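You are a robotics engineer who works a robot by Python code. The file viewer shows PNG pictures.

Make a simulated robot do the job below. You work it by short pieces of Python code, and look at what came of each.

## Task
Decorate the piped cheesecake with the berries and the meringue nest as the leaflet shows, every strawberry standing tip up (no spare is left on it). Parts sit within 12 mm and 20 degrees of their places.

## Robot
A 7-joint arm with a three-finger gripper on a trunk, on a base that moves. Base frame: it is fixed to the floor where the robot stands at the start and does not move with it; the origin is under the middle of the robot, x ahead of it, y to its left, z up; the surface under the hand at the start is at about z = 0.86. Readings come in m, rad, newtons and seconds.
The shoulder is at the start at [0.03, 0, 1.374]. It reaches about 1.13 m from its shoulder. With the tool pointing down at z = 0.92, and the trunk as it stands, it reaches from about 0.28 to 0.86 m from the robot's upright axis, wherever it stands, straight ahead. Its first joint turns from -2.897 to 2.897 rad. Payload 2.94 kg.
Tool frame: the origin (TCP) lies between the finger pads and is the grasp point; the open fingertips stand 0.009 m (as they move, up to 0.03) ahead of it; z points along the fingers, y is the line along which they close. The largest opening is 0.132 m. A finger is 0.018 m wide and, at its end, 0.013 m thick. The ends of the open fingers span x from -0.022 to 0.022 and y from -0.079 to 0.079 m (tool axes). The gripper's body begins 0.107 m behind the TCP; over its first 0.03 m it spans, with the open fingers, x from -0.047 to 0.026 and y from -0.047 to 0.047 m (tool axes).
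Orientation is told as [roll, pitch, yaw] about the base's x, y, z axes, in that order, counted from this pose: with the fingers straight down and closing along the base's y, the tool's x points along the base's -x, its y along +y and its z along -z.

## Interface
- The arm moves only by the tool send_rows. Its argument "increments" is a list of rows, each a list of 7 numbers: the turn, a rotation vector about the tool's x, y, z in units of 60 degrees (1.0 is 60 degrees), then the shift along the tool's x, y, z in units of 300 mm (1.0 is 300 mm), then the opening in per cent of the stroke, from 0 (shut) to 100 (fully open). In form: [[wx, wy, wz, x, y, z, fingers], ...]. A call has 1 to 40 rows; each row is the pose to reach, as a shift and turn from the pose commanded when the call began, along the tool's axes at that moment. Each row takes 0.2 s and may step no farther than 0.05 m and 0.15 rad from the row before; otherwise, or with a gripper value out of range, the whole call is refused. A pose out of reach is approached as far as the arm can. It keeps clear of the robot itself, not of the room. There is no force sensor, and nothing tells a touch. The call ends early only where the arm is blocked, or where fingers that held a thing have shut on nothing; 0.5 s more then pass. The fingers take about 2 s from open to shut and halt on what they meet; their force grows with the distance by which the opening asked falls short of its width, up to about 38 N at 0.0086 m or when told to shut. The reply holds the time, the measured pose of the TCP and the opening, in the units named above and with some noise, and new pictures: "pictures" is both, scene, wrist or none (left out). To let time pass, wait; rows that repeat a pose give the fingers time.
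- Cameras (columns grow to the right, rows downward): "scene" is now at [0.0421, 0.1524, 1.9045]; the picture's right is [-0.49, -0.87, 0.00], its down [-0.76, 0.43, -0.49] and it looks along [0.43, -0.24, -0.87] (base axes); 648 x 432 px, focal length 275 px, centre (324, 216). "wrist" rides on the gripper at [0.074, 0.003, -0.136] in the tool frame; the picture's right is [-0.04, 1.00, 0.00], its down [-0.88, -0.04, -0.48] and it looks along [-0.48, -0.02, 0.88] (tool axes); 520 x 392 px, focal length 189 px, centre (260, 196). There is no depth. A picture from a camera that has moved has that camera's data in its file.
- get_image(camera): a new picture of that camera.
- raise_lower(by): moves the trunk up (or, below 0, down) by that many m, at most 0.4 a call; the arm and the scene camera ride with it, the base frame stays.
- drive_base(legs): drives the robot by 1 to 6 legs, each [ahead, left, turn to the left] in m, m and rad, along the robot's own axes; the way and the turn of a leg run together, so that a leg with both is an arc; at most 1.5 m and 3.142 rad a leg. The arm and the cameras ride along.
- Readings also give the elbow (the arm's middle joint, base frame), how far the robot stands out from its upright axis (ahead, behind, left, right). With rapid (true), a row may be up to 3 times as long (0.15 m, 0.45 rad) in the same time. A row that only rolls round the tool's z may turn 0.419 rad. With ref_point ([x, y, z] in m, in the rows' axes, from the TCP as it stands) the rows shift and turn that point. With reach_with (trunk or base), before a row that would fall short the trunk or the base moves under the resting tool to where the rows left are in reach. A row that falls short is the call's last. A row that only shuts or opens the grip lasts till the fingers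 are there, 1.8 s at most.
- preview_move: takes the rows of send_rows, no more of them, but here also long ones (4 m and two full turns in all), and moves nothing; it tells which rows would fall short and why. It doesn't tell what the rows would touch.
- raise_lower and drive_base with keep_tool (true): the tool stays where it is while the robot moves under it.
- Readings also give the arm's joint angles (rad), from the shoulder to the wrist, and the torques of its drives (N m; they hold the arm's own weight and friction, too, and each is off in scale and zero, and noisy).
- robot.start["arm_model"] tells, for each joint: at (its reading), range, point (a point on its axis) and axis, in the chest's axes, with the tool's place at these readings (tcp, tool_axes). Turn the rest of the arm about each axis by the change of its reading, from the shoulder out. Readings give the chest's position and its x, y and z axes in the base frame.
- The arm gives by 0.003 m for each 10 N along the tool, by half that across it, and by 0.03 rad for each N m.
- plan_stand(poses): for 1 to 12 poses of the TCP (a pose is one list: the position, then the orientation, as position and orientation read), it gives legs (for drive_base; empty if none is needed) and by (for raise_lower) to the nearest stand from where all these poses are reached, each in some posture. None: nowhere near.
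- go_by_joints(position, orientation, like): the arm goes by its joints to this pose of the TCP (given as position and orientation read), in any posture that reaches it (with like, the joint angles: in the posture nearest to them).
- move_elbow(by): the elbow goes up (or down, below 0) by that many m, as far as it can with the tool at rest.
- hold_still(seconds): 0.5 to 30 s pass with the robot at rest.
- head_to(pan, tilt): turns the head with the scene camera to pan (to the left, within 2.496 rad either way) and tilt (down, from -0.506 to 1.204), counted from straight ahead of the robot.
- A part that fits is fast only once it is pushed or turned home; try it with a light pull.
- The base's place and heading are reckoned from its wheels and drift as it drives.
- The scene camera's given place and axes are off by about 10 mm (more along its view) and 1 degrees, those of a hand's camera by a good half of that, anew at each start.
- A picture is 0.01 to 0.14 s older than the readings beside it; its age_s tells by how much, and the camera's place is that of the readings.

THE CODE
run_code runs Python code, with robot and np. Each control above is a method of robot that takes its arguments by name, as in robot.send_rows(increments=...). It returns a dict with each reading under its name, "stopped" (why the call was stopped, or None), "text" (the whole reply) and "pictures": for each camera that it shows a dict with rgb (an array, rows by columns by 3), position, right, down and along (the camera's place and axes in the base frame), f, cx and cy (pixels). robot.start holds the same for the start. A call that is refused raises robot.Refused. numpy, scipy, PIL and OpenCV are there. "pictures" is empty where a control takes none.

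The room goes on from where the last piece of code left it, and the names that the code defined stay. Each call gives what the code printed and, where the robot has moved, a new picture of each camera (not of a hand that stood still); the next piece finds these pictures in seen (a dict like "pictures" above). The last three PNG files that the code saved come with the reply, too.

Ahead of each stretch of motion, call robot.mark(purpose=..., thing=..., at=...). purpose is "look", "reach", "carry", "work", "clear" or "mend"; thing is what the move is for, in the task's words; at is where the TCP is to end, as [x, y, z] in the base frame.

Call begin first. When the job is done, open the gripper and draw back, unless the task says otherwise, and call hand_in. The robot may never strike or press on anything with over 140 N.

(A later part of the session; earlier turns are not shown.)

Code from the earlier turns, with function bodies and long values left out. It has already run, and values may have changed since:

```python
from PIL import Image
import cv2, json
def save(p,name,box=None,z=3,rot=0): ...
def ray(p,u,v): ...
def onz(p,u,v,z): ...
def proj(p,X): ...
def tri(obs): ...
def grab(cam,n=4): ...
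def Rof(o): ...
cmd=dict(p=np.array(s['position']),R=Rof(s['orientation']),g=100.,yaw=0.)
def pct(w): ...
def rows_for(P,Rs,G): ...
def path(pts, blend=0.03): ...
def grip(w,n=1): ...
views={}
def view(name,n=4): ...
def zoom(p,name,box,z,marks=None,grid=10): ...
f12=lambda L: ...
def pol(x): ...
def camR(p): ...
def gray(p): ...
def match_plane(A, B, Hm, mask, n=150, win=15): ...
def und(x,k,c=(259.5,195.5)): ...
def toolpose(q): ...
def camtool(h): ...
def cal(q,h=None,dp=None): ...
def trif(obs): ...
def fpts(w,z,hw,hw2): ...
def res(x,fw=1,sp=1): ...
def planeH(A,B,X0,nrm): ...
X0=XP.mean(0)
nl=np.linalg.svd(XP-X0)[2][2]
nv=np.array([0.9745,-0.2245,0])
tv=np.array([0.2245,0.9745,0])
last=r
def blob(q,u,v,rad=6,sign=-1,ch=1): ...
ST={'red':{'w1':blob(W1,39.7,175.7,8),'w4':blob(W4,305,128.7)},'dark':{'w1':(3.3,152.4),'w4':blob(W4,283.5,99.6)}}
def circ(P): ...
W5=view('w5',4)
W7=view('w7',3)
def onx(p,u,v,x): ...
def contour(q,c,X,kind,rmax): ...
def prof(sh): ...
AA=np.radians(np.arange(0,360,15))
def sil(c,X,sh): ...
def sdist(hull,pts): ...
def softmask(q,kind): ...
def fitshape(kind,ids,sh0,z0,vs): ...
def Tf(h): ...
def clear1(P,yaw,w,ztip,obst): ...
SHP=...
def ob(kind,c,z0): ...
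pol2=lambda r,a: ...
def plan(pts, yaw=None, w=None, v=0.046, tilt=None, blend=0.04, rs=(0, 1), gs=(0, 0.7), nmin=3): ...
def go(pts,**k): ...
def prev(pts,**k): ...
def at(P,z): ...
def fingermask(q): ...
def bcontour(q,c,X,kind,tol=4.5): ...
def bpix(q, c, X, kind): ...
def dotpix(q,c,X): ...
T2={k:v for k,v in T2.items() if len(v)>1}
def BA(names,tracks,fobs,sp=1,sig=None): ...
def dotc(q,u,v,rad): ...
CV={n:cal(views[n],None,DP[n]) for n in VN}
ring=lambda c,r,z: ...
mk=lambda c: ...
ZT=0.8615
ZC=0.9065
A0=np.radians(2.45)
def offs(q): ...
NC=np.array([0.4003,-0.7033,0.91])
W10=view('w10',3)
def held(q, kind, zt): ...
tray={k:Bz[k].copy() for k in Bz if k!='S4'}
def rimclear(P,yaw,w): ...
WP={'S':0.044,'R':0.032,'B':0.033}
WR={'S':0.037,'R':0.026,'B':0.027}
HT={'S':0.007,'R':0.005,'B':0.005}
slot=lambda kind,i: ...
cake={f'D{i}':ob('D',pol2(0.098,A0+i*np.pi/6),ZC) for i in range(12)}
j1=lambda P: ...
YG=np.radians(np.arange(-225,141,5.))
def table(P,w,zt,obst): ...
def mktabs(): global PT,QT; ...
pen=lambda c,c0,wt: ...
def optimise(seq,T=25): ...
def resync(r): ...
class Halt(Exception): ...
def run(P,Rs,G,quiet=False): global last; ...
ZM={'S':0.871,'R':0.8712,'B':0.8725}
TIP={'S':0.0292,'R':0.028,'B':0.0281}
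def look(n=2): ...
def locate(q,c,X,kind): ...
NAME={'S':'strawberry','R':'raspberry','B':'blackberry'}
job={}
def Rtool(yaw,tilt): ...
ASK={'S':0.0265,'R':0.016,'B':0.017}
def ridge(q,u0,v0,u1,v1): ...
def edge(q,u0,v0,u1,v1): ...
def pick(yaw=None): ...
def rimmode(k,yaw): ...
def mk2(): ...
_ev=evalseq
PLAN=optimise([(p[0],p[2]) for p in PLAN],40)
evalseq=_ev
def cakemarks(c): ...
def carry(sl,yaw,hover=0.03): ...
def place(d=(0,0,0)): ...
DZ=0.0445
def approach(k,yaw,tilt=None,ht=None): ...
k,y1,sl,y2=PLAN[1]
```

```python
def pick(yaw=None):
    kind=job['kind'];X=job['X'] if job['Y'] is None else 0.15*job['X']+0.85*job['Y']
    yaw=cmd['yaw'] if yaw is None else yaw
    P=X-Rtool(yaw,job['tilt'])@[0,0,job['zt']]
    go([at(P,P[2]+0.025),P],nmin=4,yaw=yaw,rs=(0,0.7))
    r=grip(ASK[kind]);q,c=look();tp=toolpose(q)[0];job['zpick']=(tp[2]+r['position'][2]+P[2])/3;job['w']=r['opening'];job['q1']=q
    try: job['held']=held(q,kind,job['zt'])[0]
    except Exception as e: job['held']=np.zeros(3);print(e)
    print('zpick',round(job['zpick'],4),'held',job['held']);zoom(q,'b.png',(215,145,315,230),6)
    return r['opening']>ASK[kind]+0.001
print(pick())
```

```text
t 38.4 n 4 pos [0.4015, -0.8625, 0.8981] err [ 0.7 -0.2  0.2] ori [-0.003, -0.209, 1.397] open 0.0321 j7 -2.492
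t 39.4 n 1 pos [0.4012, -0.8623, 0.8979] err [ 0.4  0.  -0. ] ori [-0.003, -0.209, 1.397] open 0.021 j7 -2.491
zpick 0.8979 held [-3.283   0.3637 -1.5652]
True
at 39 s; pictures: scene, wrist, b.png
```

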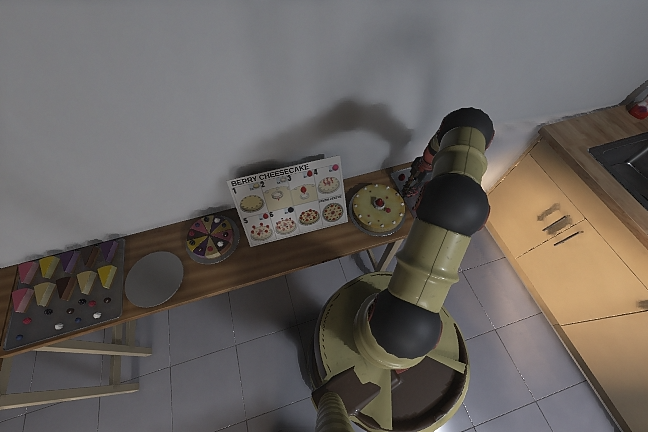

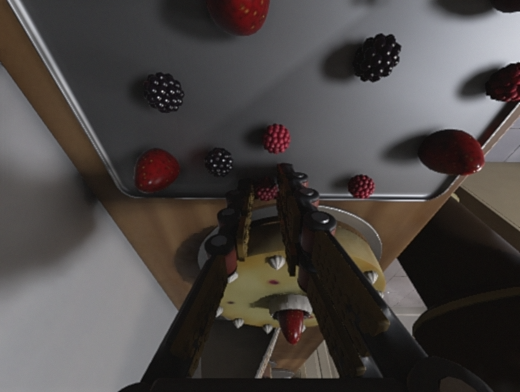

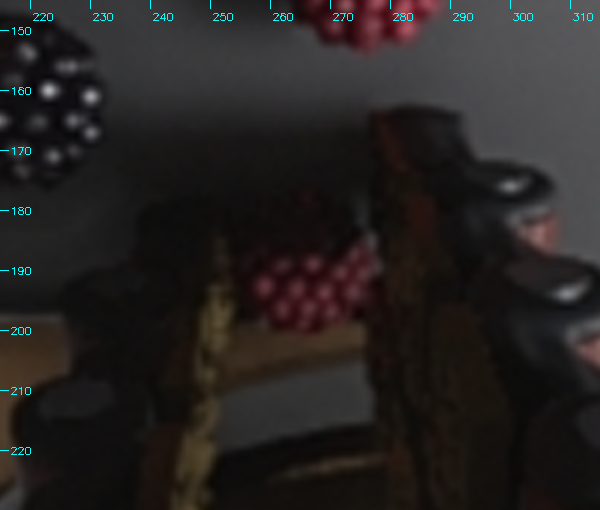

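```python
gg=np.array([(x,y,0) for x in np.arange(-7,7.1,1) for y in np.arange(-7,7.1,1) if x*x+y*y<=7.4**2])/1000
def cakeshift(q,c):
    a=cv2.GaussianBlur(q['rgb'].astype(np.float32),(0,0),0.6);w0=a[...,2]/(a[...,1]+1)
    w=(np.clip((w0-0.6)/0.25,0,1)*np.clip((a[...,2]-25)/25,0,1)).astype(np.float32)
    fm=cv2.dilate(fingermask(q),np.ones((7,7),np.uint8));D=[]
    for i in range(12):
        X=at(pol2(0.098,A0+i*np.pi/6),0.9102)+gg
        if ((X-c['position'])@c['along']).min()<0.03: continue
        p=proj(c,X)
        if p.min()<6 or p[:,0].max()>513 or p[:,1].max()>372 or fm[p[:,1].astype(int),p[:,0].astype(int)].any(): continue
        D.append(X)
    if len(D)<2: return np.zeros(3),0,0
    n=len(D);D=np.vstack(D);best=(-1,None)
    for dx in np.arange(-8,8.1,0.5):
        for dy in np.arange(-8,8.1,0.5):
            d=np.array([dx,dy,0])/1000;p=proj(c,D+d).astype(np.float32)
            sc=cv2.remap(w,p[None,:,0],p[None,:,1],cv2.INTER_LINEAR).mean()
            if sc>best[0]:best=(sc,d)
    return best[1],best[0],n
for q in(W5,W7,W10,views['w23'],views['w25']): print(cakeshift(q,cal(q)))
def carry(sl,yaw,hover=0.036):
    kind=job['kind'];S=slot(kind,int(sl[2]));R=Rtool(yaw,job['tilt'])
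    P=S-R@[0,0,job['zt']];P[2]=job['zpick']+DZ;job.update(sl=sl,P=P,S=S)
    robot.mark(purpose='carry',thing=NAME[kind],at=list(map(float,P)))
    zs=1.022;pts=[at(cmd['p'],zs-0.01),at(P,zs),at(P,P[2]+hover)];L=path([cmd['p']]+pts,0.035)[1][-1]
    go(pts,yaw=yaw,rs=(0.055/L,1-0.02/L),blend=0.035)
    q,c=look();job['q2']=q;d,sc,n=cakeshift(q,c);job['d']=d;print('cake shift mm',d*1000,'score',round(sc,2),n)
    zoom(q,'c.png',(115,50,415,290),3,marks=cakemarks(c)+[(*proj(c,S),(255,0,255))],grid=20)
    return abs(last['opening']-job['w'])<0.0012 and sc>0.55 and np.linalg.norm(d)<0.0045
if carry(sl,y2): place(0.8*job['d'])
```

```text
(array([-0.0005,  0.001 ,  0.    ]), np.float32(0.9626848), 9)
(array([-0.0005, -0.0005,  0.    ]), np.float32(0.97232944), 9)
(array([-0.001,  0.   ,  0.   ]), np.float32(0.95191777), 8)
(array([-0.0025,  0.001 ,  0.    ]), np.float32(0.9395426), 8)
(array([-0.003 , -0.0005,  0.    ]), np.float32(0.94929993), 7)
t 42.1 n 11 pos [0.405, -0.6602, 0.98] err [-2.1  0.2  1.6] ori [0.0, -0.204, 0.962] open 0.021 j7 -2.098
cake shift mm [-2.   1.5  0. ] score 0.9 6
t 43.1 n 3 pos [0.4045, -0.6595, 0.9442] err [-1.  -0.3  1.8] ori [-0.001, -0.206, 0.964] open 0.021 j7 -2.145
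at [-1.9 -1.4  1.3]
t 43.8 n 1 pos [0.4051, -0.6576, 0.9438] err [-0.4  1.6  1.4] ori [0.001, -0.205, 0.961] open 0.028 j7 -2.143
after [-1.5 -0.2  0.3]
held [ 2.8306 -0.2479 -1.2091] set - slot mm [-4.6 -1.5]
at 44 s; pictures: scene, wrist, c.png, b.png
```

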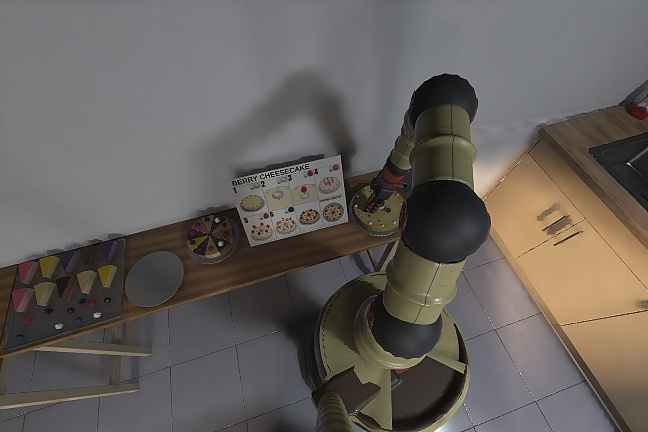

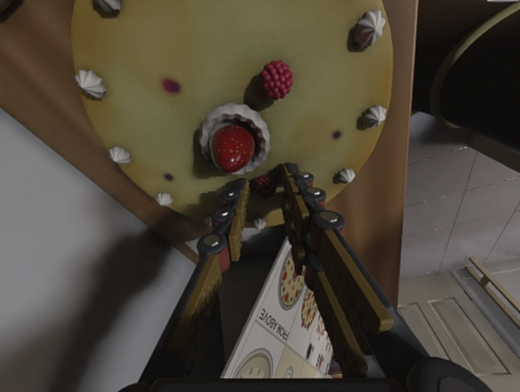

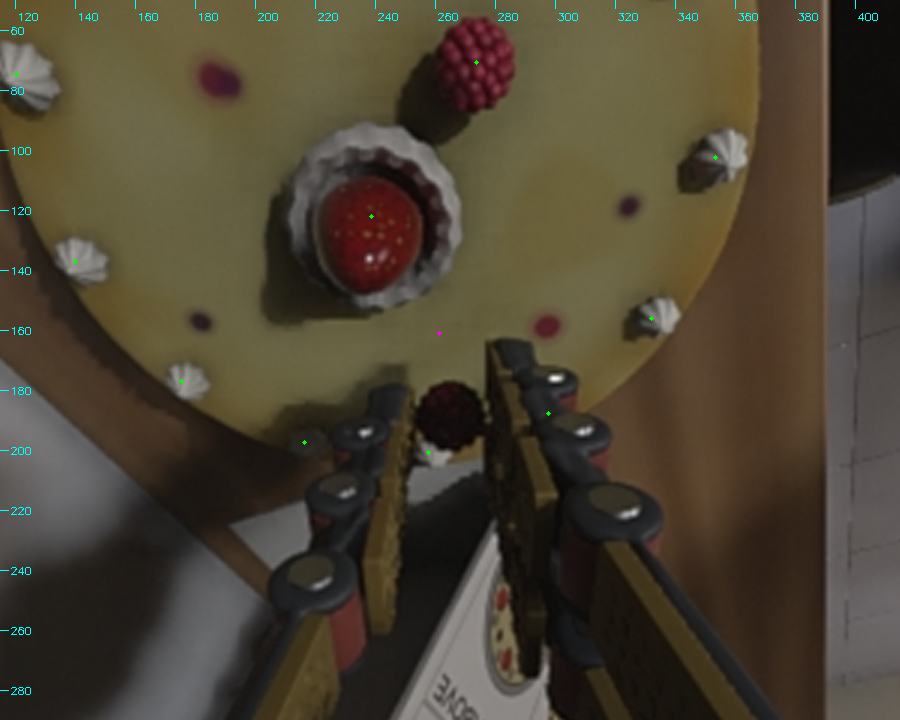

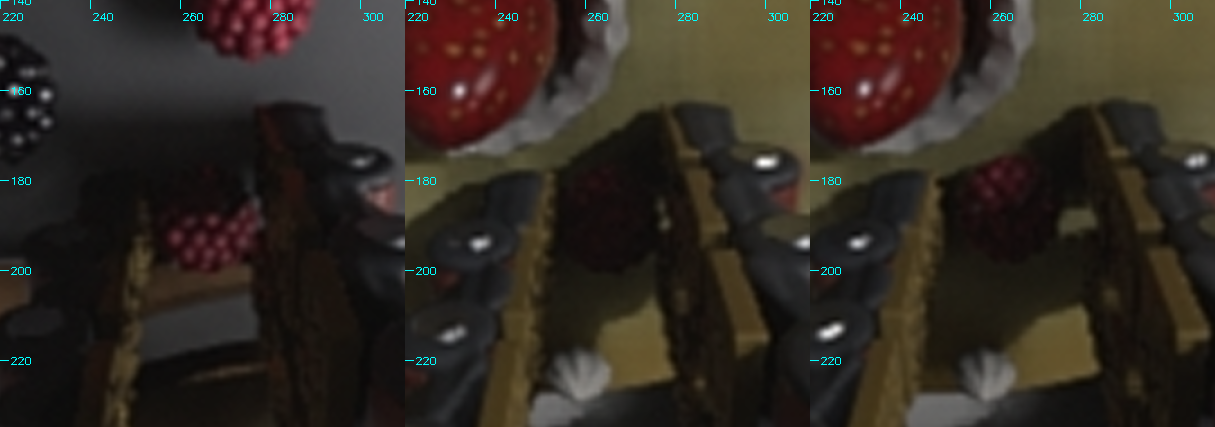

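```python
DZ=0.044
def cycle(i):
    global k,y1,sl,y2
    k,y1,sl,y2=PLAN[i]
    if not approach(k,y1): print('STOP approach');return False
    if not pick(): print('STOP pick');return False
    if not carry(sl,y2): print('STOP carry');return False
    place(0.7*(job['d']+[0.0007,0,0]));return True
cycle(2)
```

```text
t 46.9 n 13 pos [0.3882, -0.9, 0.9463] err [0.4 1.8 1.3] ori [-0.001, 0.0, -0.088] open 0.0318 j7 -0.829
R4 seen-map mm [-1.6  0.8  0. ]
t 47.9 n 4 pos [0.3848, -0.9018, 0.8966] err [-1.6 -0.7  1.6] ori [-0.001, 0.002, -0.088] open 0.0318 j7 -0.833
t 48.9 n 1 pos [0.3848, -0.9019, 0.8969] err [-1.6 -0.8  1.9] ori [-0.001, 0.002, -0.088] open 0.0206 j7 -0.833
zpick 0.8961 held [0.1473 0.4886 0.9532]
t 52.1 n 11 pos [0.3648, -0.6703, 0.976] err [-0.1 -0.3 -0.1] ori [0.001, -0.002, -0.265] open 0.0206 j7 -0.412
cake shift mm [-1.5 -0.5  0. ] score 0.91 8
t 53.2 n 3 pos [0.3641, -0.6707, 0.9412] err [-0.3 -0.3  1.1] ori [0.001, -0.002, -0.265] open 0.0206 j7 -0.412
at [-0.7 -0.1  1.7]
t 53.9 n 1 pos [0.3658, -0.6692, 0.9411] err [1.4 1.2 1. ] ori [0.003, -0.002, -0.265] open 0.0281 j7 -0.412
after [2.  1.  0.4]
held [ 0.8606 -0.4653  0.4954] set - slot mm [0.5 0.4]
at 54 s; pictures: scene, wrist, a.png, c.png, b.png
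```

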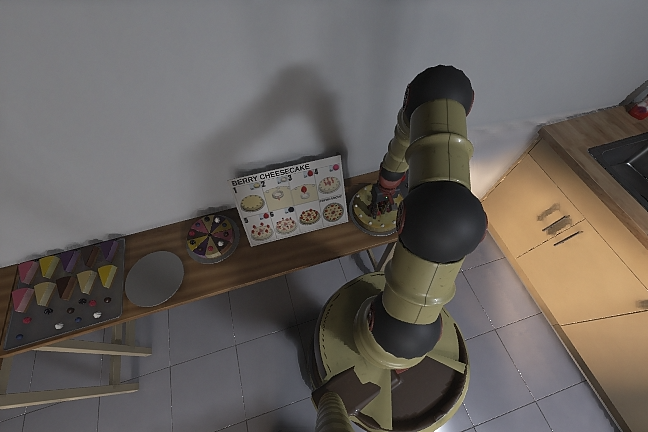

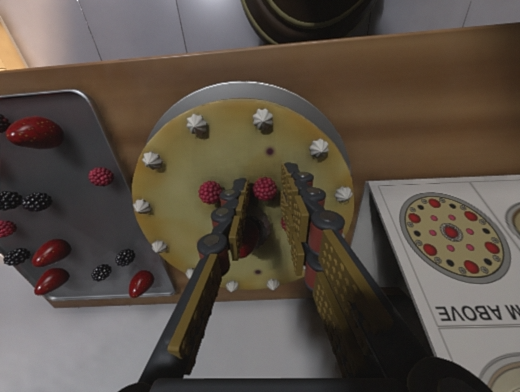

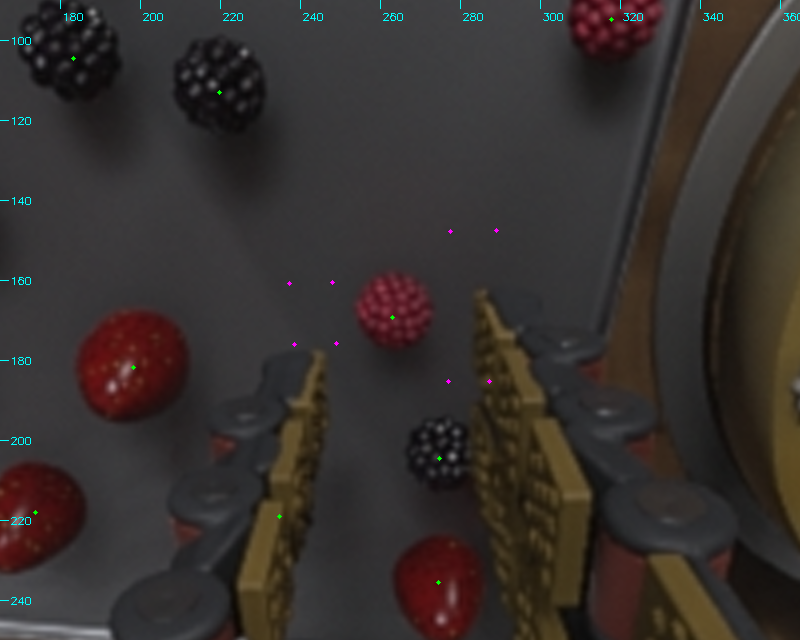

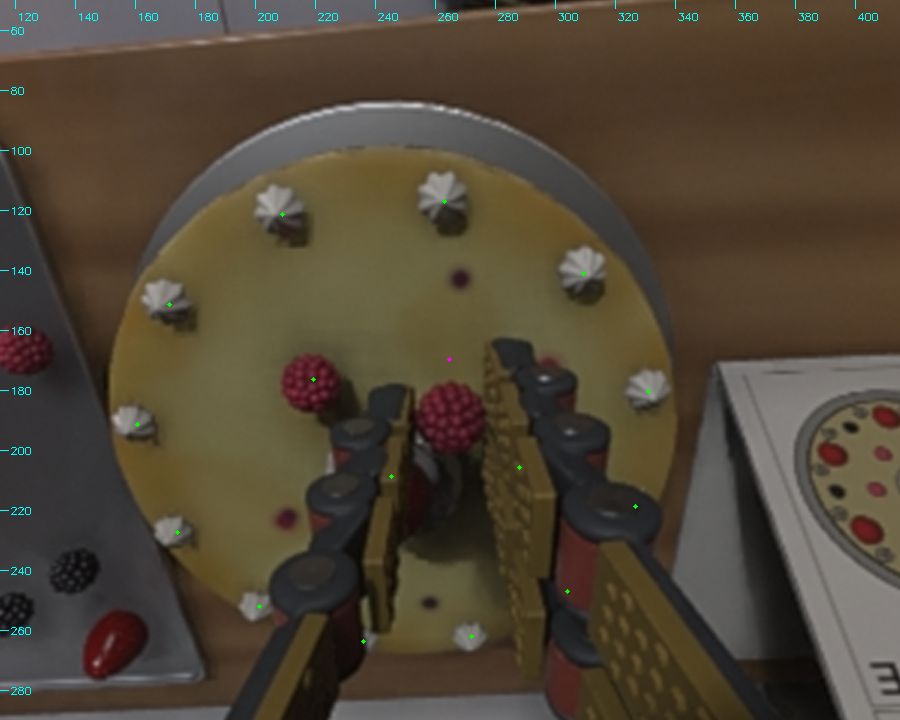

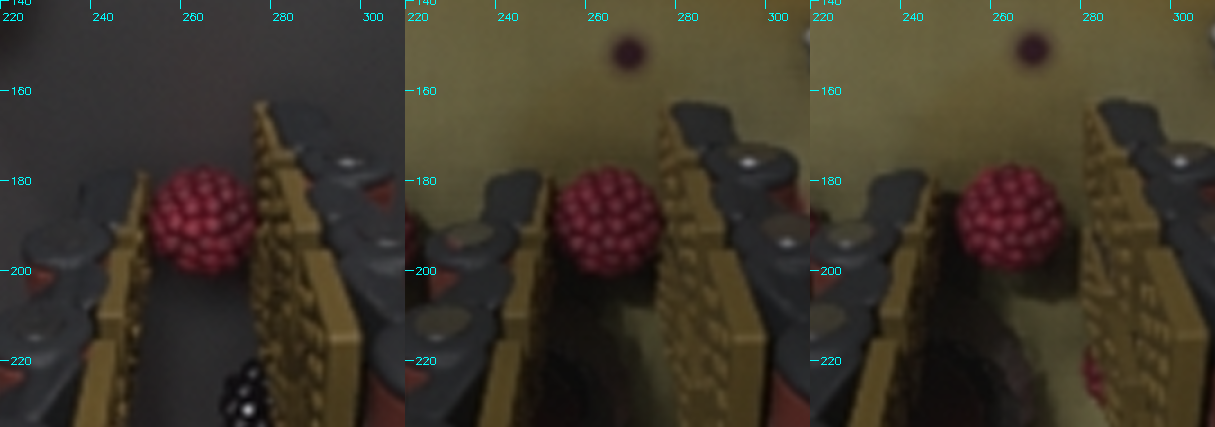

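```python
cycle(3)
```

```text
t 57.7 n 13 pos [0.3461, -1.0149, 0.945] err [-0.2  0.4  0. ] ori [-0.002, 0.0, -0.871] open 0.0322 j7 -0.183
R3 seen-map mm [-1.6  0.2  0. ]
t 58.8 n 4 pos [0.3448, -1.0152, 0.8953] err [-0.1 -0.1  0.3] ori [-0.002, 0.0, -0.871] open 0.0322 j7 -0.185
t 59.8 n 1 pos [0.3449, -1.0153, 0.8952] err [-0.  -0.2  0.2] ori [-0.002, 0.0, -0.871] open 0.0207 j7 -0.185
zpick 0.8955 held [0.1457 0.673  0.7707]
t 63.6 n 13 pos [0.4361, -0.7326, 0.974] err [ 1.   1.8 -1.5] ori [-0.003, -0.002, -1.046] open 0.0207 j7 0.379
cake shift mm [-2.5  0.   0. ] score 0.83 6
t 64.5 n 3 pos [0.4352, -0.7348, 0.9393] err [ 1.4 -0.4 -0.2] ori [-0.003, 0.0, -1.046] open 0.0207 j7 0.374
at [ 1.7 -0.8  0.7]
t 65.3 n 1 pos [0.4345, -0.7346, 0.9387] err [ 0.7 -0.2 -0.8] ori [-0.003, 0.0, -1.046] open 0.0281 j7 0.374
after [ 1.   0.  -1.7]
held [ 0.5275  0.4265 -0.4284] set - slot mm [-0.3  0.7]
at 65 s; pictures: scene, wrist, a.png, c.png, b.png
```

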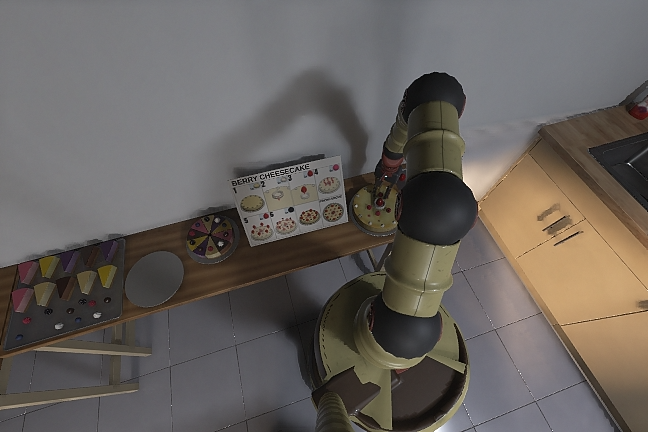

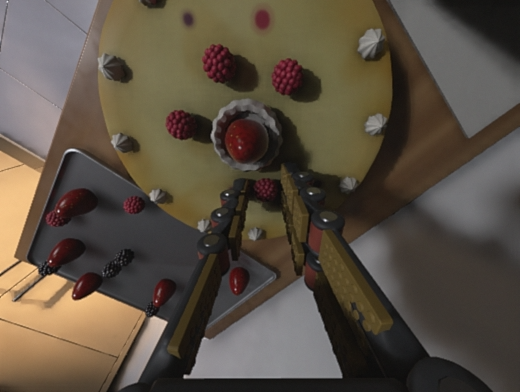

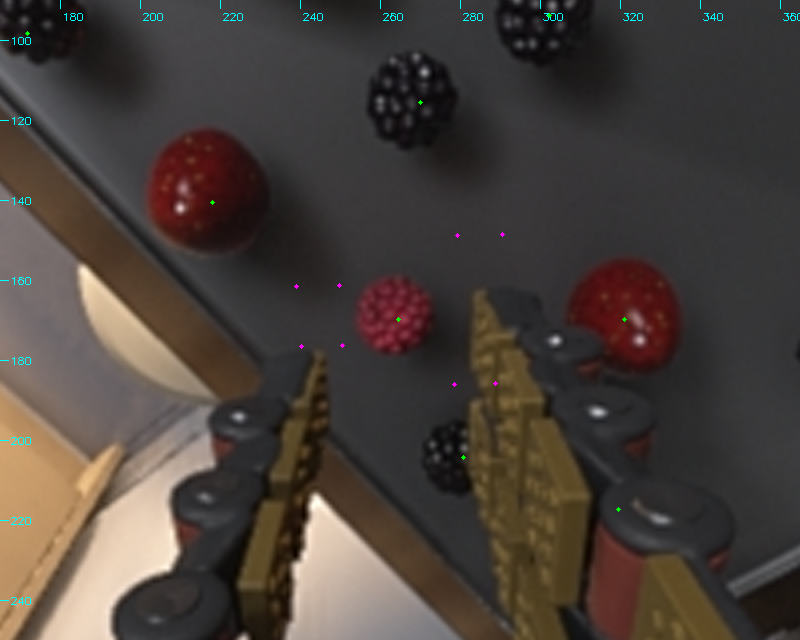

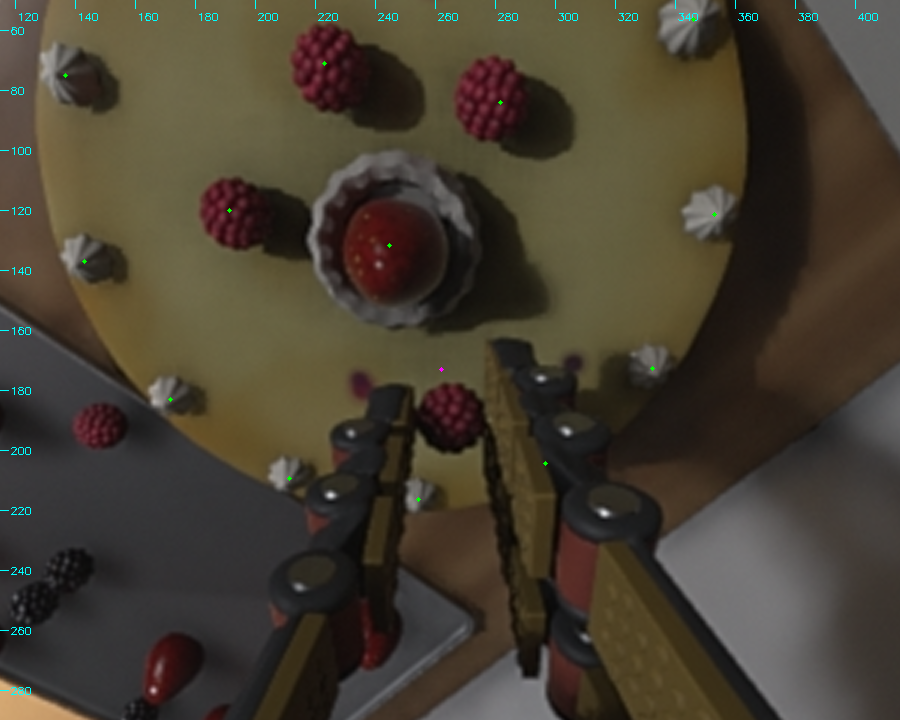

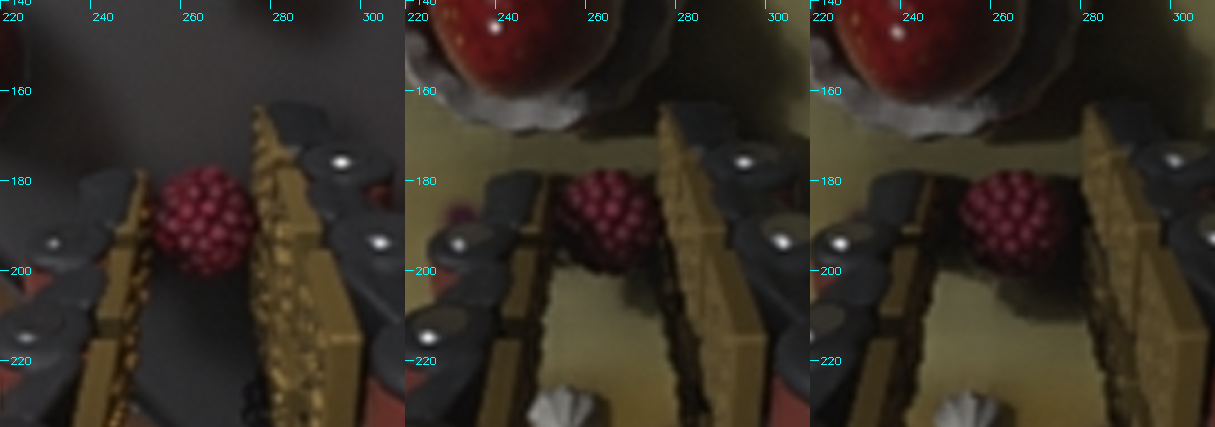

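```python
HP=np.array([(x,y,z) for x in(0.04,0.075,0.105) for y in(-0.04,0,0.04) for z in(-0.175,-0.145,-0.115)]+[(0.058*np.cos(a_),0.058*np.sin(a_),z) for a_ in AA for z in(-0.107,-0.15,-0.2,-0.25,-0.3)]+[(-0.047,y,-0.11) for y in(-0.047,0.047)])
def roomclear(P,R):
    X=P+HP@R.T;n_,t_,z=X@nv,X@tv,X[:,2]
    d=np.stack([-0.449-t_,(0.533+0.575*(z-0.86)-n_)*0.867,z-1.13],1)
    lf=np.where(d.max(1)>0,np.linalg.norm(np.clip(d,0,None),axis=1),d.max(1)).min()
    return round(lf*1000),round((0.752-n_.max())*1000)
print('leaflet top',[ (lambda o_,d:o_+d*((X0-o_)@nl)/(d@nl))(*ray(cal(views['w0']),268,330))])
for k_,a1,s_,a2 in PLAN[4:]:
    tl=(0,rimmode(k_,a1)[1],0)
    print(k_,round(np.degrees(a1)),roomclear(at(tray[k_],0.897),Rtool(a1,tl)),s_,round(np.degrees(a2)),[roomclear(at(slot(s_[0],int(s_[2])),z),Rtool(a2,tl)) for z in(0.94,1.0)])
tl=(0,-0.209,0)
for s_ in('Rp0','Rp4'):
    c_=np.min([v for j,v in QT[s_].items() if j in cake or j=='lim'],0)
    print(s_,[(round(np.degrees(y)),round(x*1000,1),roomclear(at(slot('R',int(s_[2])),0.94),Rtool(y,tl))[0],roomclear(at(slot('R',int(s_[2])),0.94),Rtool(y,(0,0.209,0)))[0]) for y,x in zip(YG,c_) if x>0.004])
for k_ in('R1','R2'):
    c_=np.min([v for j,v in PT[k_].items() if j in tray or j in('lim','cake')],0)
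    print(k_,[(round(np.degrees(y)),round(x*1000,1),round(rimmode(k_,y)[1],1)) for y,x in zip(YG,c_) if x>0.003 and rimmode(k_,y)[0]>0])
```

```text
leaflet top [array([ 0.6577, -0.1976,  1.1244])]
R2 -120 (244, 187) Rp4 -130 [(138, 133), (154, 133)]
R1 -175 (309, 166) Rp0 -135 [(4, 56), (16, 56)]
S5 -140 (306, 53) Sp2 -140 [(42, 153), (71, 153)]
S3 -140 (379, 146) Sp3 -125 [(113, 215), (139, 215)]
S6 -115 (336, 33) Sp4 -65 [(189, 181), (211, 181)]
S7 -55 (216, 14) Sp5 -5 [(167, 103), (172, 103)]
S1 -5 (304, 241) Sp0 55 [(87, 57), (92, 57)]
S2 55 (389, 223) Sp1 115 [(27, 66), (48, 66)]
B5 105 (260, 44) Bp0 105 [(37, 44), (48, 44)]
B4 55 (414, 78) Bp5 45 [(127, 63), (137, 63)]
B3 45 (338, 159) Bp4 -15 [(189, 146), (200, 146)]
B6 -75 (259, 38) Bp3 -75 [(180, 217), (205, 217)]
B1 -105 (369, 235) Bp2 -135 [(54, 173), (83, 173)]
B2 -190 (374, 120) Bp1 -190 [(12, 98), (29, 98)]
Rp0 [(-140, np.float64(5.3), -1, 57), (-135, np.float64(7.5), 4, 59), (-130, np.float64(5.9), 3, 58), (-15, np.float64(4.7), 81, 67), (-10, np.float64(6.8), 80, 65), (-5, np.float64(5.3), 80, 63)]
Rp4 [(-135, np.float64(4.7), 78, 136), (-130, np.float64(6.7), 82, 138), (-125, np.float64(5.3), 82, 138), (100, np.float64(5.3), 163, 127), (105, np.float64(6.2), 162, 129), (110, np.float64(4.1), 161, 132)]
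R1 [(-175, np.float64(4.5), np.float64(-0.2))]
R2 [(-120, np.float64(16.4), np.float64(0.2)), (-115, np.float64(14.8), np.float64(0.2)), (-110, np.float64(13.2), np.float64(0.2)), (-105, np.float64(10.9), np.float64(0.2)), (-100, np.float64(8.9), np.float64(0.2)), (-95, np.float64(7.0), np.float64(0.2)), (-90, np.float64(5.5), np.float64(0.2)), (-85, np.float64(4.2), np.float64(0.2)), (-80, np.float64(3.2), np.float64(0.2)), (60, np.float64(14.1), np.float64(-0.2)), (65, np.float64(12.4), np.float64(-0.2)), (70, np.float64(11.3), np.float64(-0.2)), (75, np.float64(10.8), np.float64(-0.2)), (80, np.float64(10.9), np.float64(-0.2)), (85, np.float64(11.8), np.float64(-0.2)), (90, np.float64(13.2), np.float64(-0.2)), (95, np.float64(15.0), np.float64(-0.2))]
at 65 s; pictures: none, as the robot has not moved
```

```python
PLAN[4]=('R2',np.radians(-115),'Rp0',np.radians(-135));PLAN[5]=('R1',np.radians(-175),'Rp4',np.radians(-130))
cycle(4)
```

```text
t 68.5 n 13 pos [0.3183, -0.85, 0.9461] err [-1.4 -0.5  1.1] ori [0.003, 0.209, -2.006] open 0.032 j7 0.726
R2 seen-map mm [-1.8  0.2  0. ]
t 69.6 n 4 pos [0.3177, -0.8502, 0.8986] err [-0.5 -0.9  0.7] ori [0.003, 0.209, -2.006] open 0.032 j7 0.703
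t 70.6 n 1 pos [0.3181, -0.85, 0.8988] err [-0.1 -0.7  0.9] ori [0.001, 0.209, -2.006] open 0.0208 j7 0.705
zpick 0.8987 held [ 5.1697 -0.4749 -4.6988]
t 73.3 n 11 pos [0.4419, -0.6923, 0.9771] err [ 0.5 -0.4 -1.6] ori [0.0, 0.21, -2.359] open 0.0208 j7 1.213
cake shift mm [-2.5  0.   0. ] score 0.76 7
t 74.3 n 3 pos [0.4421, -0.6923, 0.9435] err [ 2.  -0.4  0.8] ori [0.002, 0.21, -2.359] open 0.0208 j7 1.166
at [1.8 0.  1.8]
t 75.0 n 1 pos [0.4394, -0.6922, 0.9425] err [-0.7 -0.3 -0.2] ori [0.0, 0.21, -2.361] open 0.028 j7 1.168
after [ 1.1 -1.   0.4]
held [-0.2831  0.8472  0.5992] set - slot mm [ 0.3 -1.8]
at 75 s; pictures: scene, wrist, a.png, c.png, b.png
```

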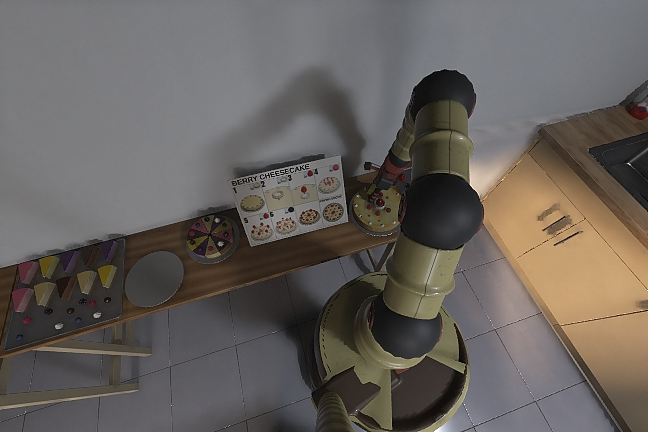

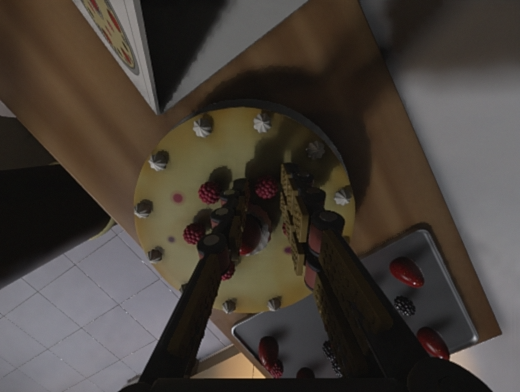

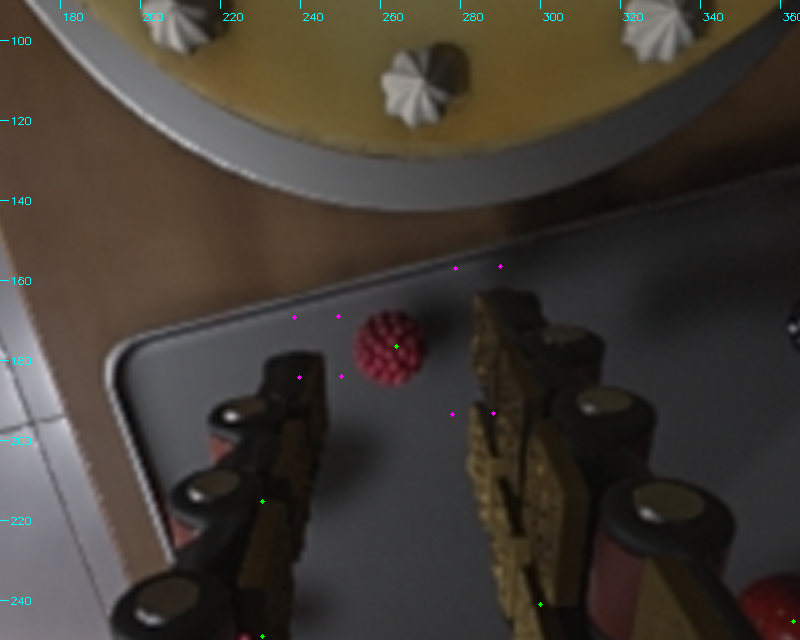

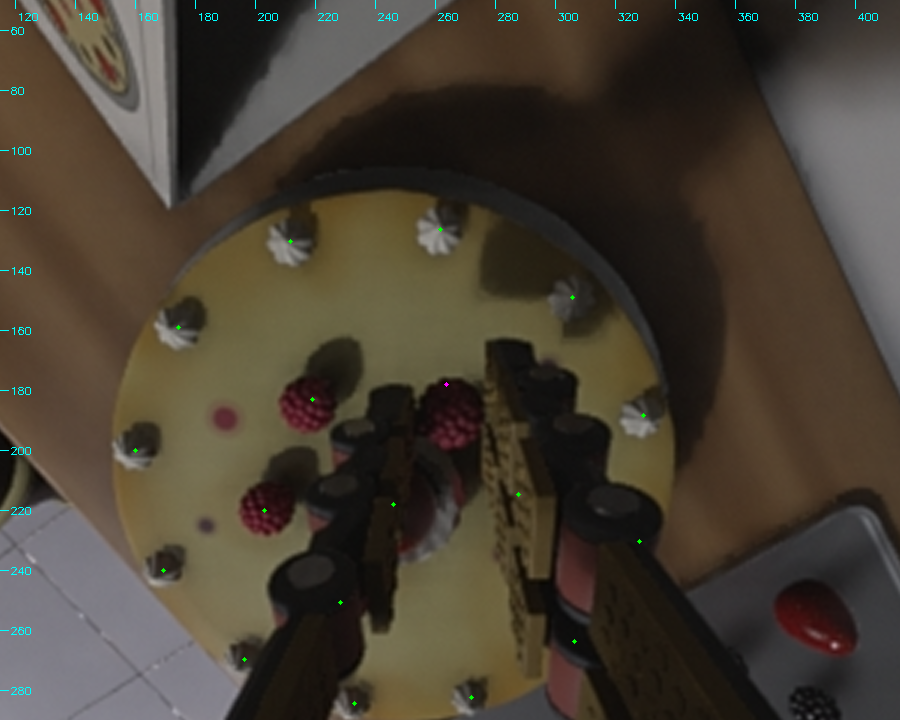

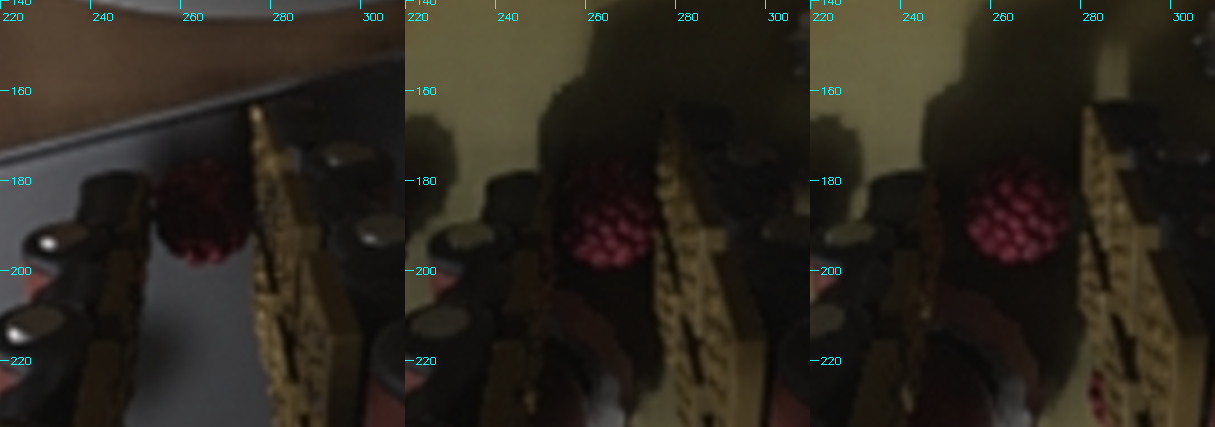

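```python
WP['R']=0.031
k,y1,sl,y2=PLAN[5];print(approach(k,np.radians(-173),tilt=(0,-np.radians(12),0),ht=0.009))
```

```text
t 78.0 n 12 pos [0.2501, -0.9091, 0.9449] err [ 1.  -1.  -0.1] ori [0.001, -0.206, -3.021] open 0.0313 j7 2.272
R1 seen-map mm [-5.   0.9  0. ]
False
at 78 s; pictures: scene, wrist, a.png
```

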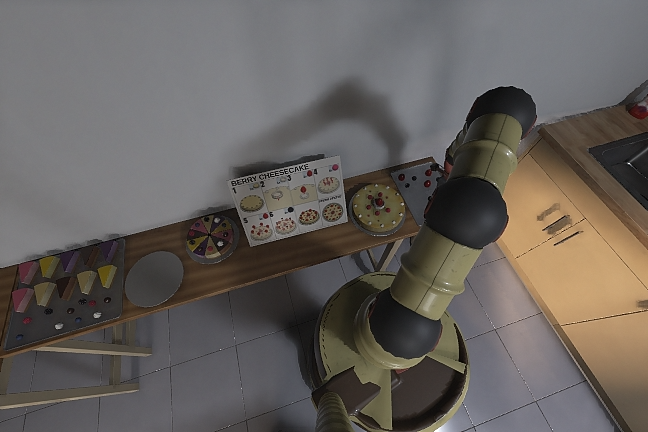

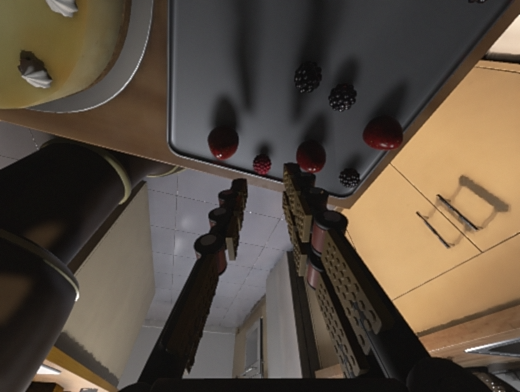

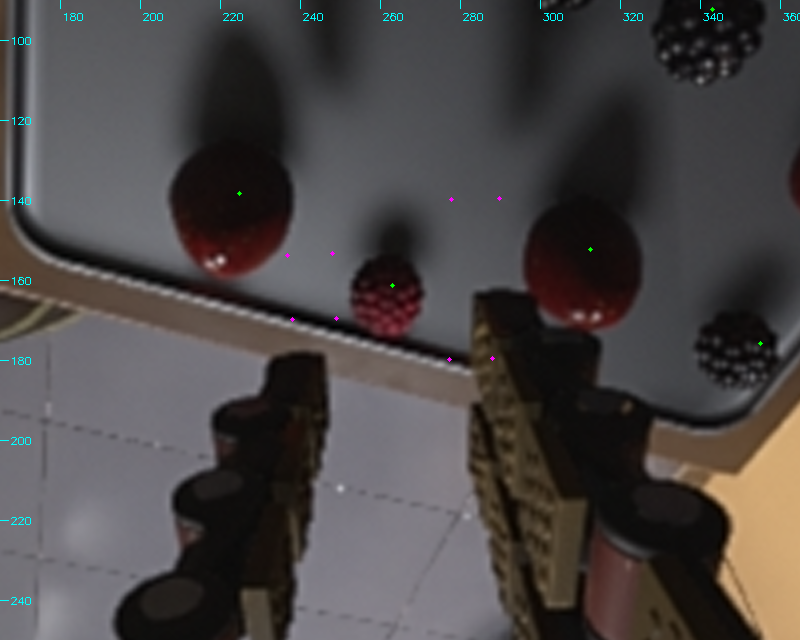

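```python
c=cal(job['q']);job['Y']=onz(c,261.6,164.2,ZM['R']);print((job['Y']-job['X'])*1000)
dsh=job['Y']-job['X']
print('B1',onz(c,165+737/4,90+350/4,ZM['B'])-dsh,onz(CV['w8'],*T2['B1'][1][1:],ZM['B']),tray['B1'])
print(job['q']['rgb'][152:160,261],job['q']['rgb'][122:134:2,222])
print(pick())
```

```text
[-3.5517  1.1563  0.    ]
B1 [ 0.2362 -1.0092  0.8725] [ 0.236  -1.0097  0.8725] [ 0.2346 -1.0144  0.8669]
[[22.5 20.5 20.5]
 [24.5 22.5 22. ]
 [18.  14.  13.5]
 [18.  12.5 13. ]
 [17.  10.  10.5]
 [18.5  9.5 10.5]
 [24.  12.  13. ]
 [30.  15.  16. ]] [[20.  19.  17.5]
 [18.5 16.5 16. ]
 [16.  13.  12. ]
 [16.  12.5 12.5]
 [16.  11.  11. ]
 [17.5 12.  12. ]]
t 79.2 n 4 pos [0.2461, -0.9069, 0.8991] err [-0.   0.2  1.2] ori [0.001, -0.208, -3.02] open 0.0313 j7 2.295
t 80.0 n 1 pos [0.2463, -0.9082, 0.8995] err [ 0.2 -1.1  1.6] ori [-0.001, -0.208, -3.02] open 0.021 j7 2.293
zpick 0.8988 held [-3.1299  1.6402 -1.5614]
True
at 80 s; pictures: scene, wrist, b.png
```

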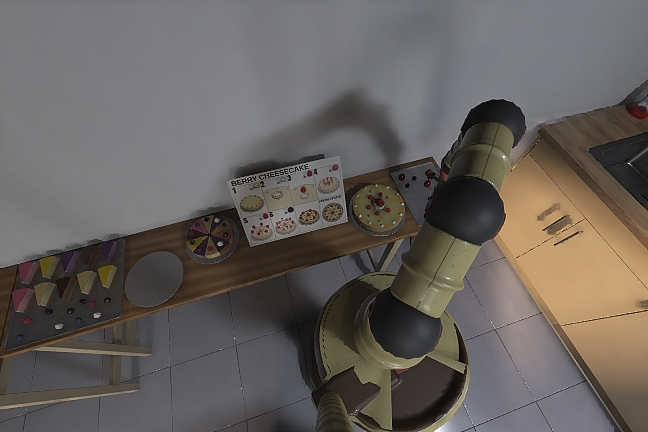

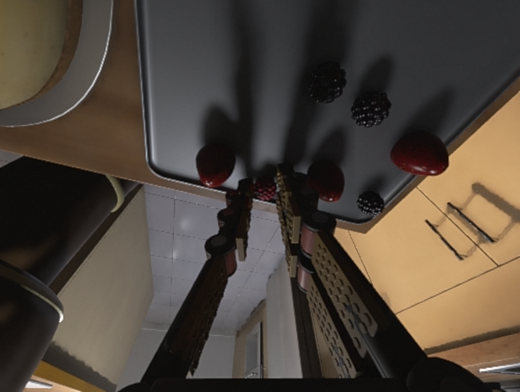

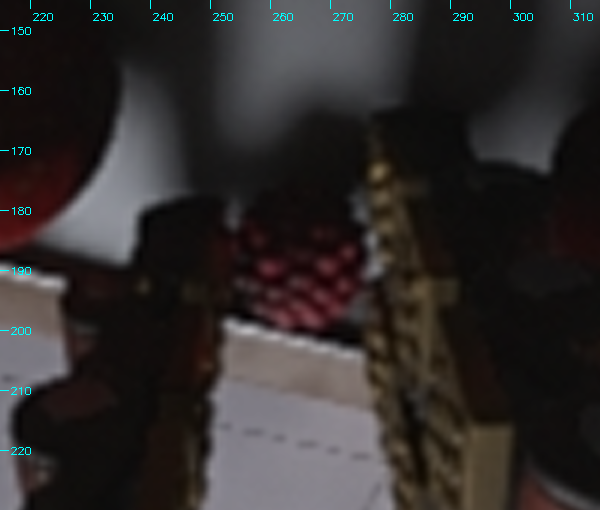

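```python
tray['B1']=np.array([0.2361,-1.0095,0.8725])
if carry(sl,y2): place(0.9*(job['d']+[0.0005,0,0]))
```

```text
t 82.7 n 11 pos [0.3916, -0.7434, 0.9795] err [-1.7  0.9  0.7] ori [0.002, -0.213, -2.268] open 0.021 j7 2.044
cake shift mm [-5.5 -1.   0. ] score 0.66 5
at 83 s; pictures: scene, wrist, c.png
```

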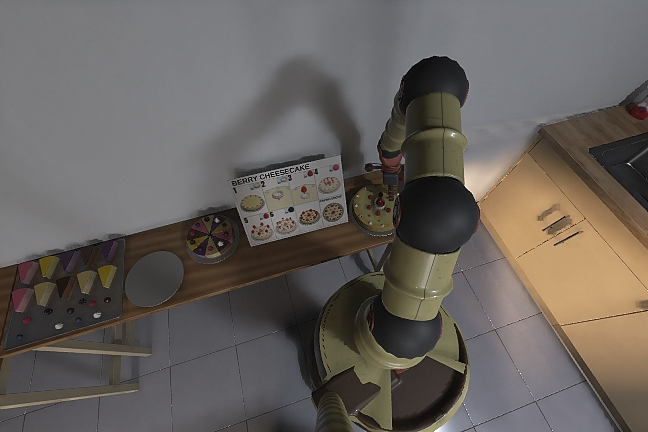

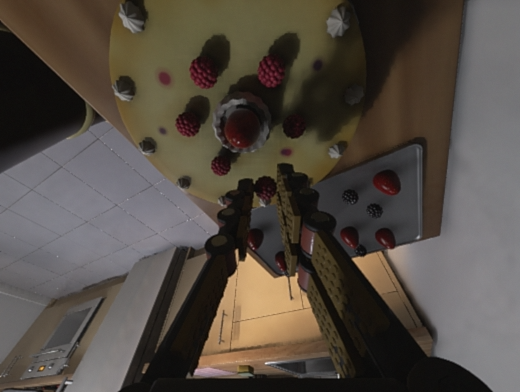

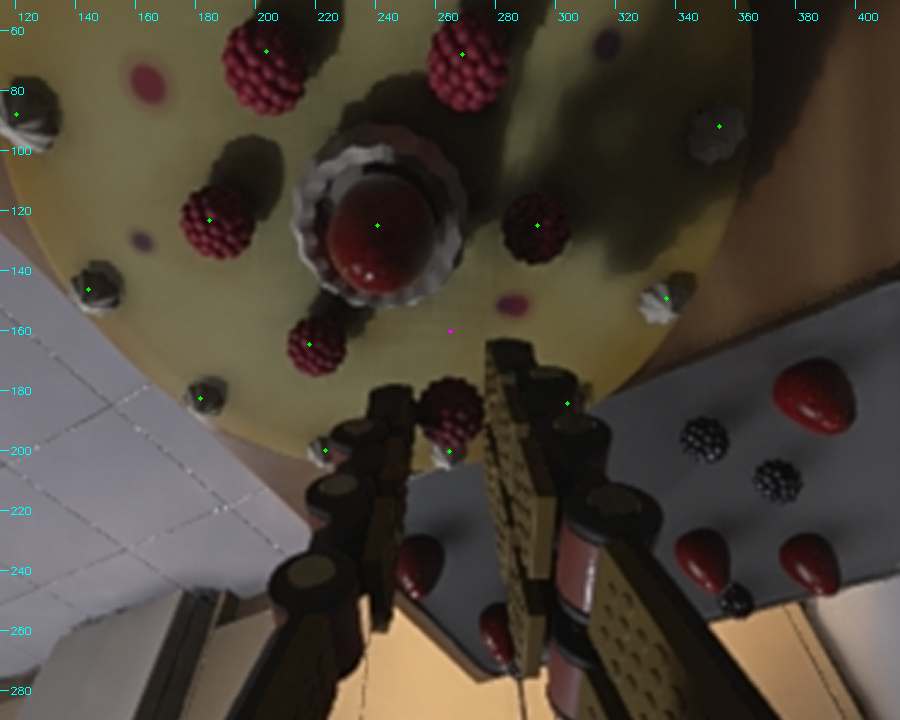

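```python
SP=[onz(CV['w5'],*ST['red']['w5'],ZC),onz(CV['w5'],*ST['dark']['w5'],ZC),onz(CV['w4'],*ST['p']['w4'],ZC),onz(CV['w5'],*blob(W5,272.7,230.5,5),ZC)]
def topview(q,c,X,half,res=0.0005,z=None):
    g=np.arange(-half,half+1e-9,res);xx,yy=np.meshgrid(g,g);P=np.stack([X[0]+xx,X[1]+yy,(X[2] if z is None else z)+0*xx],-1)
    p=proj(c,P).astype(np.float32);return cv2.remap(q['rgb'].astype(np.float32),p[...,0],p[...,1],cv2.INTER_CUBIC),xx,yy,p
def spotshift(q,c,show=False):
    fm=cv2.dilate(fingermask(q),np.ones((3,3),np.uint8));out=[]
    for X in SP:
        if (X-c['position'])@c['along']<0.04: continue
        a,xx,yy,p=topview(q,c,X,0.012)
        if p.min()<1 or p[...,0].max()>518 or p[...,1].max()>375: continue
        w=np.log((a[...,0]+a[...,2]+4)/(2*a[...,1]+4).clip(1));d=np.array([-0.001,0.])
        for i in range(3):
            rr=np.hypot(xx-d[0],yy-d[1]);rg=(rr>0.0075)&(rr<0.009);bg=np.median(w[rg]);ww=np.clip(w-bg-0.08,0,0.25)*(rr<0.007)
            if ww.sum()<2: break
            d=np.array([(ww*xx).sum(),(ww*yy).sum()])/ww.sum()
        else:
            if bg<-0.08 and np.percentile(w[rg],92)<bg+0.1 and not fm[p[...,1].astype(int),p[...,0].astype(int)][rr<0.005].any(): out.append(np.r_[d,0])
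    return np.array(out).reshape(-1,3)
for n in views:
    if int(n[1:])>=4:
        o=spotshift(views[n],cal(views[n]))
        if len(o): print(n,round(np.degrees(views[n]['ori'][2])),np.round(o[:,:2]*1000,1).tolist())
```

```text
w4 -12 [[-0.0, -0.0], [-0.1, -0.1]]
w5 -12 [[0.1, 1.1], [0.1, 1.1], [0.3, 0.9]]
w6 -12 [[-1.4, -0.3], [-1.5, -0.4], [-0.7, -0.7]]
w7 -12 [[-0.1, -0.0], [-0.2, -0.1], [0.5, -0.2]]
w8 -45 [[-0.5, -2.2]]
w10 -45 [[-0.6, 0.2], [-0.4, 0.3]]
w11 -45 [[0.1, 0.1], [0.0, 0.1]]
w12 -45 [[-0.2, 0.5], [-0.2, 0.5]]
w23 30 [[-0.5, 0.9]]
w24 30 [[-0.5, -0.1]]
w26 80 [[-1.4, -0.6]]
w27 80 [[-2.1, -1.7]]
w28 55 [[-0.8, 1.6], [-0.8, 1.7], [-0.4, 1.7]]
w29 55 [[-1.0, -0.4], [-1.2, -0.0], [-1.0, -0.1]]
w30 55 [[-1.1, 0.1], [-1.6, 0.8], [-1.6, 0.5]]
w31 -5 [[-2.1, -3.0], [-2.3, -3.4]]
w32 -5 [[-1.6, -3.0]]
w33 -15 [[-0.3, -0.2], [0.9, -1.0]]
w34 -15 [[-2.0, -0.0], [-1.6, -0.4]]
w35 -15 [[-0.5, 1.2], [-0.3, 1.2]]
w38 -60 [[0.3, -0.2], [0.5, -0.1]]
w43 -135 [[-0.3, 0.5], [-0.7, 0.6]]
w44 -135 [[0.6, 1.3], [0.3, 1.1]]
w45 -135 [[0.5, -0.4], [0.3, -0.6]]
w48 -130 [[-0.7, -1.7], [-0.8, -1.7], [-1.2, -1.2], [-1.4, -1.6]]
at 83 s; pictures: none, as the robot has not moved
```

```python
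place(np.array([-0.0007,-0.001,0]))
def cakeshift(q,c):
    o=spotshift(q,c)
    return (np.median(o,0),1.0,len(o)) if len(o) else (np.zeros(3),0,0)
def cycle(i):
    global k,y1,sl,y2
    k,y1,sl,y2=PLAN[i]
    if not approach(k,y1): print('STOP approach');return False
    if not pick(): print('STOP pick');return False
    if not carry(sl,y2): print('STOP carry');return False
    place(0.5*job['d']+[-0.0003,0,0]);return True
def mk2():
    mktabs()
    for k in tray:
        rm=[rimmode(k,y) for y in YG];PT[k]['rim']=np.array([r[0] for r in rm])
        rc=np.array([min(roomclear(at(tray[k],0.897),Rtool(y,(0,r[1],0)))) for y,r in zip(YG,rm)])
        PT[k]['lim']=np.where((np.abs(-j1(tray[k])-YG)>2.88)|(rc<20),-1,0.03)
    for s_ in QT:
        rc=np.array([min(roomclear(at(slot(s_[0],int(s_[2])),0.94),Rtool(y,(0,0,0)))) for y in YG]);QT[s_]['lim']=np.minimum(QT[s_]['lim'],np.where(rc<10,-1,0.03))
mk2();PLAN=optimise([(p[0],p[2]) for p in PLAN[6:]],25)
for k_,a1,s_,a2 in PLAN:
    tl=(0,rimmode(k_,a1)[1],0)
    print(k_,rimmode(k_,a1),roomclear(at(tray[k_],0.897),Rtool(a1,tl)),s_,[roomclear(at(slot(s_[0],int(s_[2])),z),Rtool(a2,tl)) for z in(0.94,1.0)])
```

```text
t 83.8 n 3 pos [0.3918, -0.7453, 0.9441] err [-0.8  0.   1.3] ori [0.002, -0.213, -2.27] open 0.021 j7 2.08
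at [-0.5  0.3  0.5]
t 84.8 n 1 pos [0.3917, -0.7456, 0.9441] err [-0.9 -0.3  1.3] ori [0.0, -0.213, -2.268] open 0.0278 j7 2.077
after [-0.7  0.1  0.5]
held [ 1.342   0.3694 -1.0073] set - slot mm [-0.3 -0.1]
1354.8855492085086
S5 -140 12.4 -> Sp2 -140 5.3
S3 -140 9.0 -> Sp3 -125 5.3
S6 -120 19.8 -> Sp4 -65 5.3
S7 -30 9.0 -> Sp5 -5 5.3
S1 -5 30.0 -> Sp0 55 5.3
S2 55 13.1 -> Sp1 115 5.3
B5 105 26.5 -> Bp0 105 3.1
B4 55 30.0 -> Bp5 45 3.1
B3 45 11.3 -> Bp4 -15 3.1
B6 -75 30.0 -> Bp3 -75 3.1
B1 -115 6.0 -> Bp2 -135 3.1
B2 -190 30.0 -> Bp1 -190 3.1
S5 (0.03, 0, 0.009) (306, 53) Sp2 [(42, 153), (71, 153)]
S3 (0.009, 0, 0.013) (379, 146) Sp3 [(113, 215), (139, 215)]
S6 (0.03, 0, 0.009) (335, 25) Sp4 [(189, 181), (211, 181)]
S7 (0.009, 0, 0.013) (250, 22) Sp5 [(167, 103), (172, 103)]
S1 (0.03, 0, 0.009) (304, 241) Sp0 [(87, 57), (92, 57)]
S2 (0.03, 0, 0.009) (389, 223) Sp1 [(27, 66), (48, 66)]
B5 (0.03, 0, 0.0055) (260, 44) Bp0 [(37, 44), (48, 44)]
B4 (0.03, 0, 0.0055) (414, 78) Bp5 [(127, 63), (137, 63)]
B3 (0.03, 0, 0.0055) (338, 159) Bp4 [(189, 146), (200, 146)]
B6 (0.03, 0, 0.0055) (259, 38) Bp3 [(180, 217), (205, 217)]
B1 (0.006, np.float64(-0.20943951023931956), 0.009) (368, 224) Bp2 [(54, 173), (83, 173)]
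B2 (0.03, 0, 0.0055) (374, 120) Bp1 [(12, 98), (29, 98)]
at 85 s; pictures: scene, wrist, b.png
```

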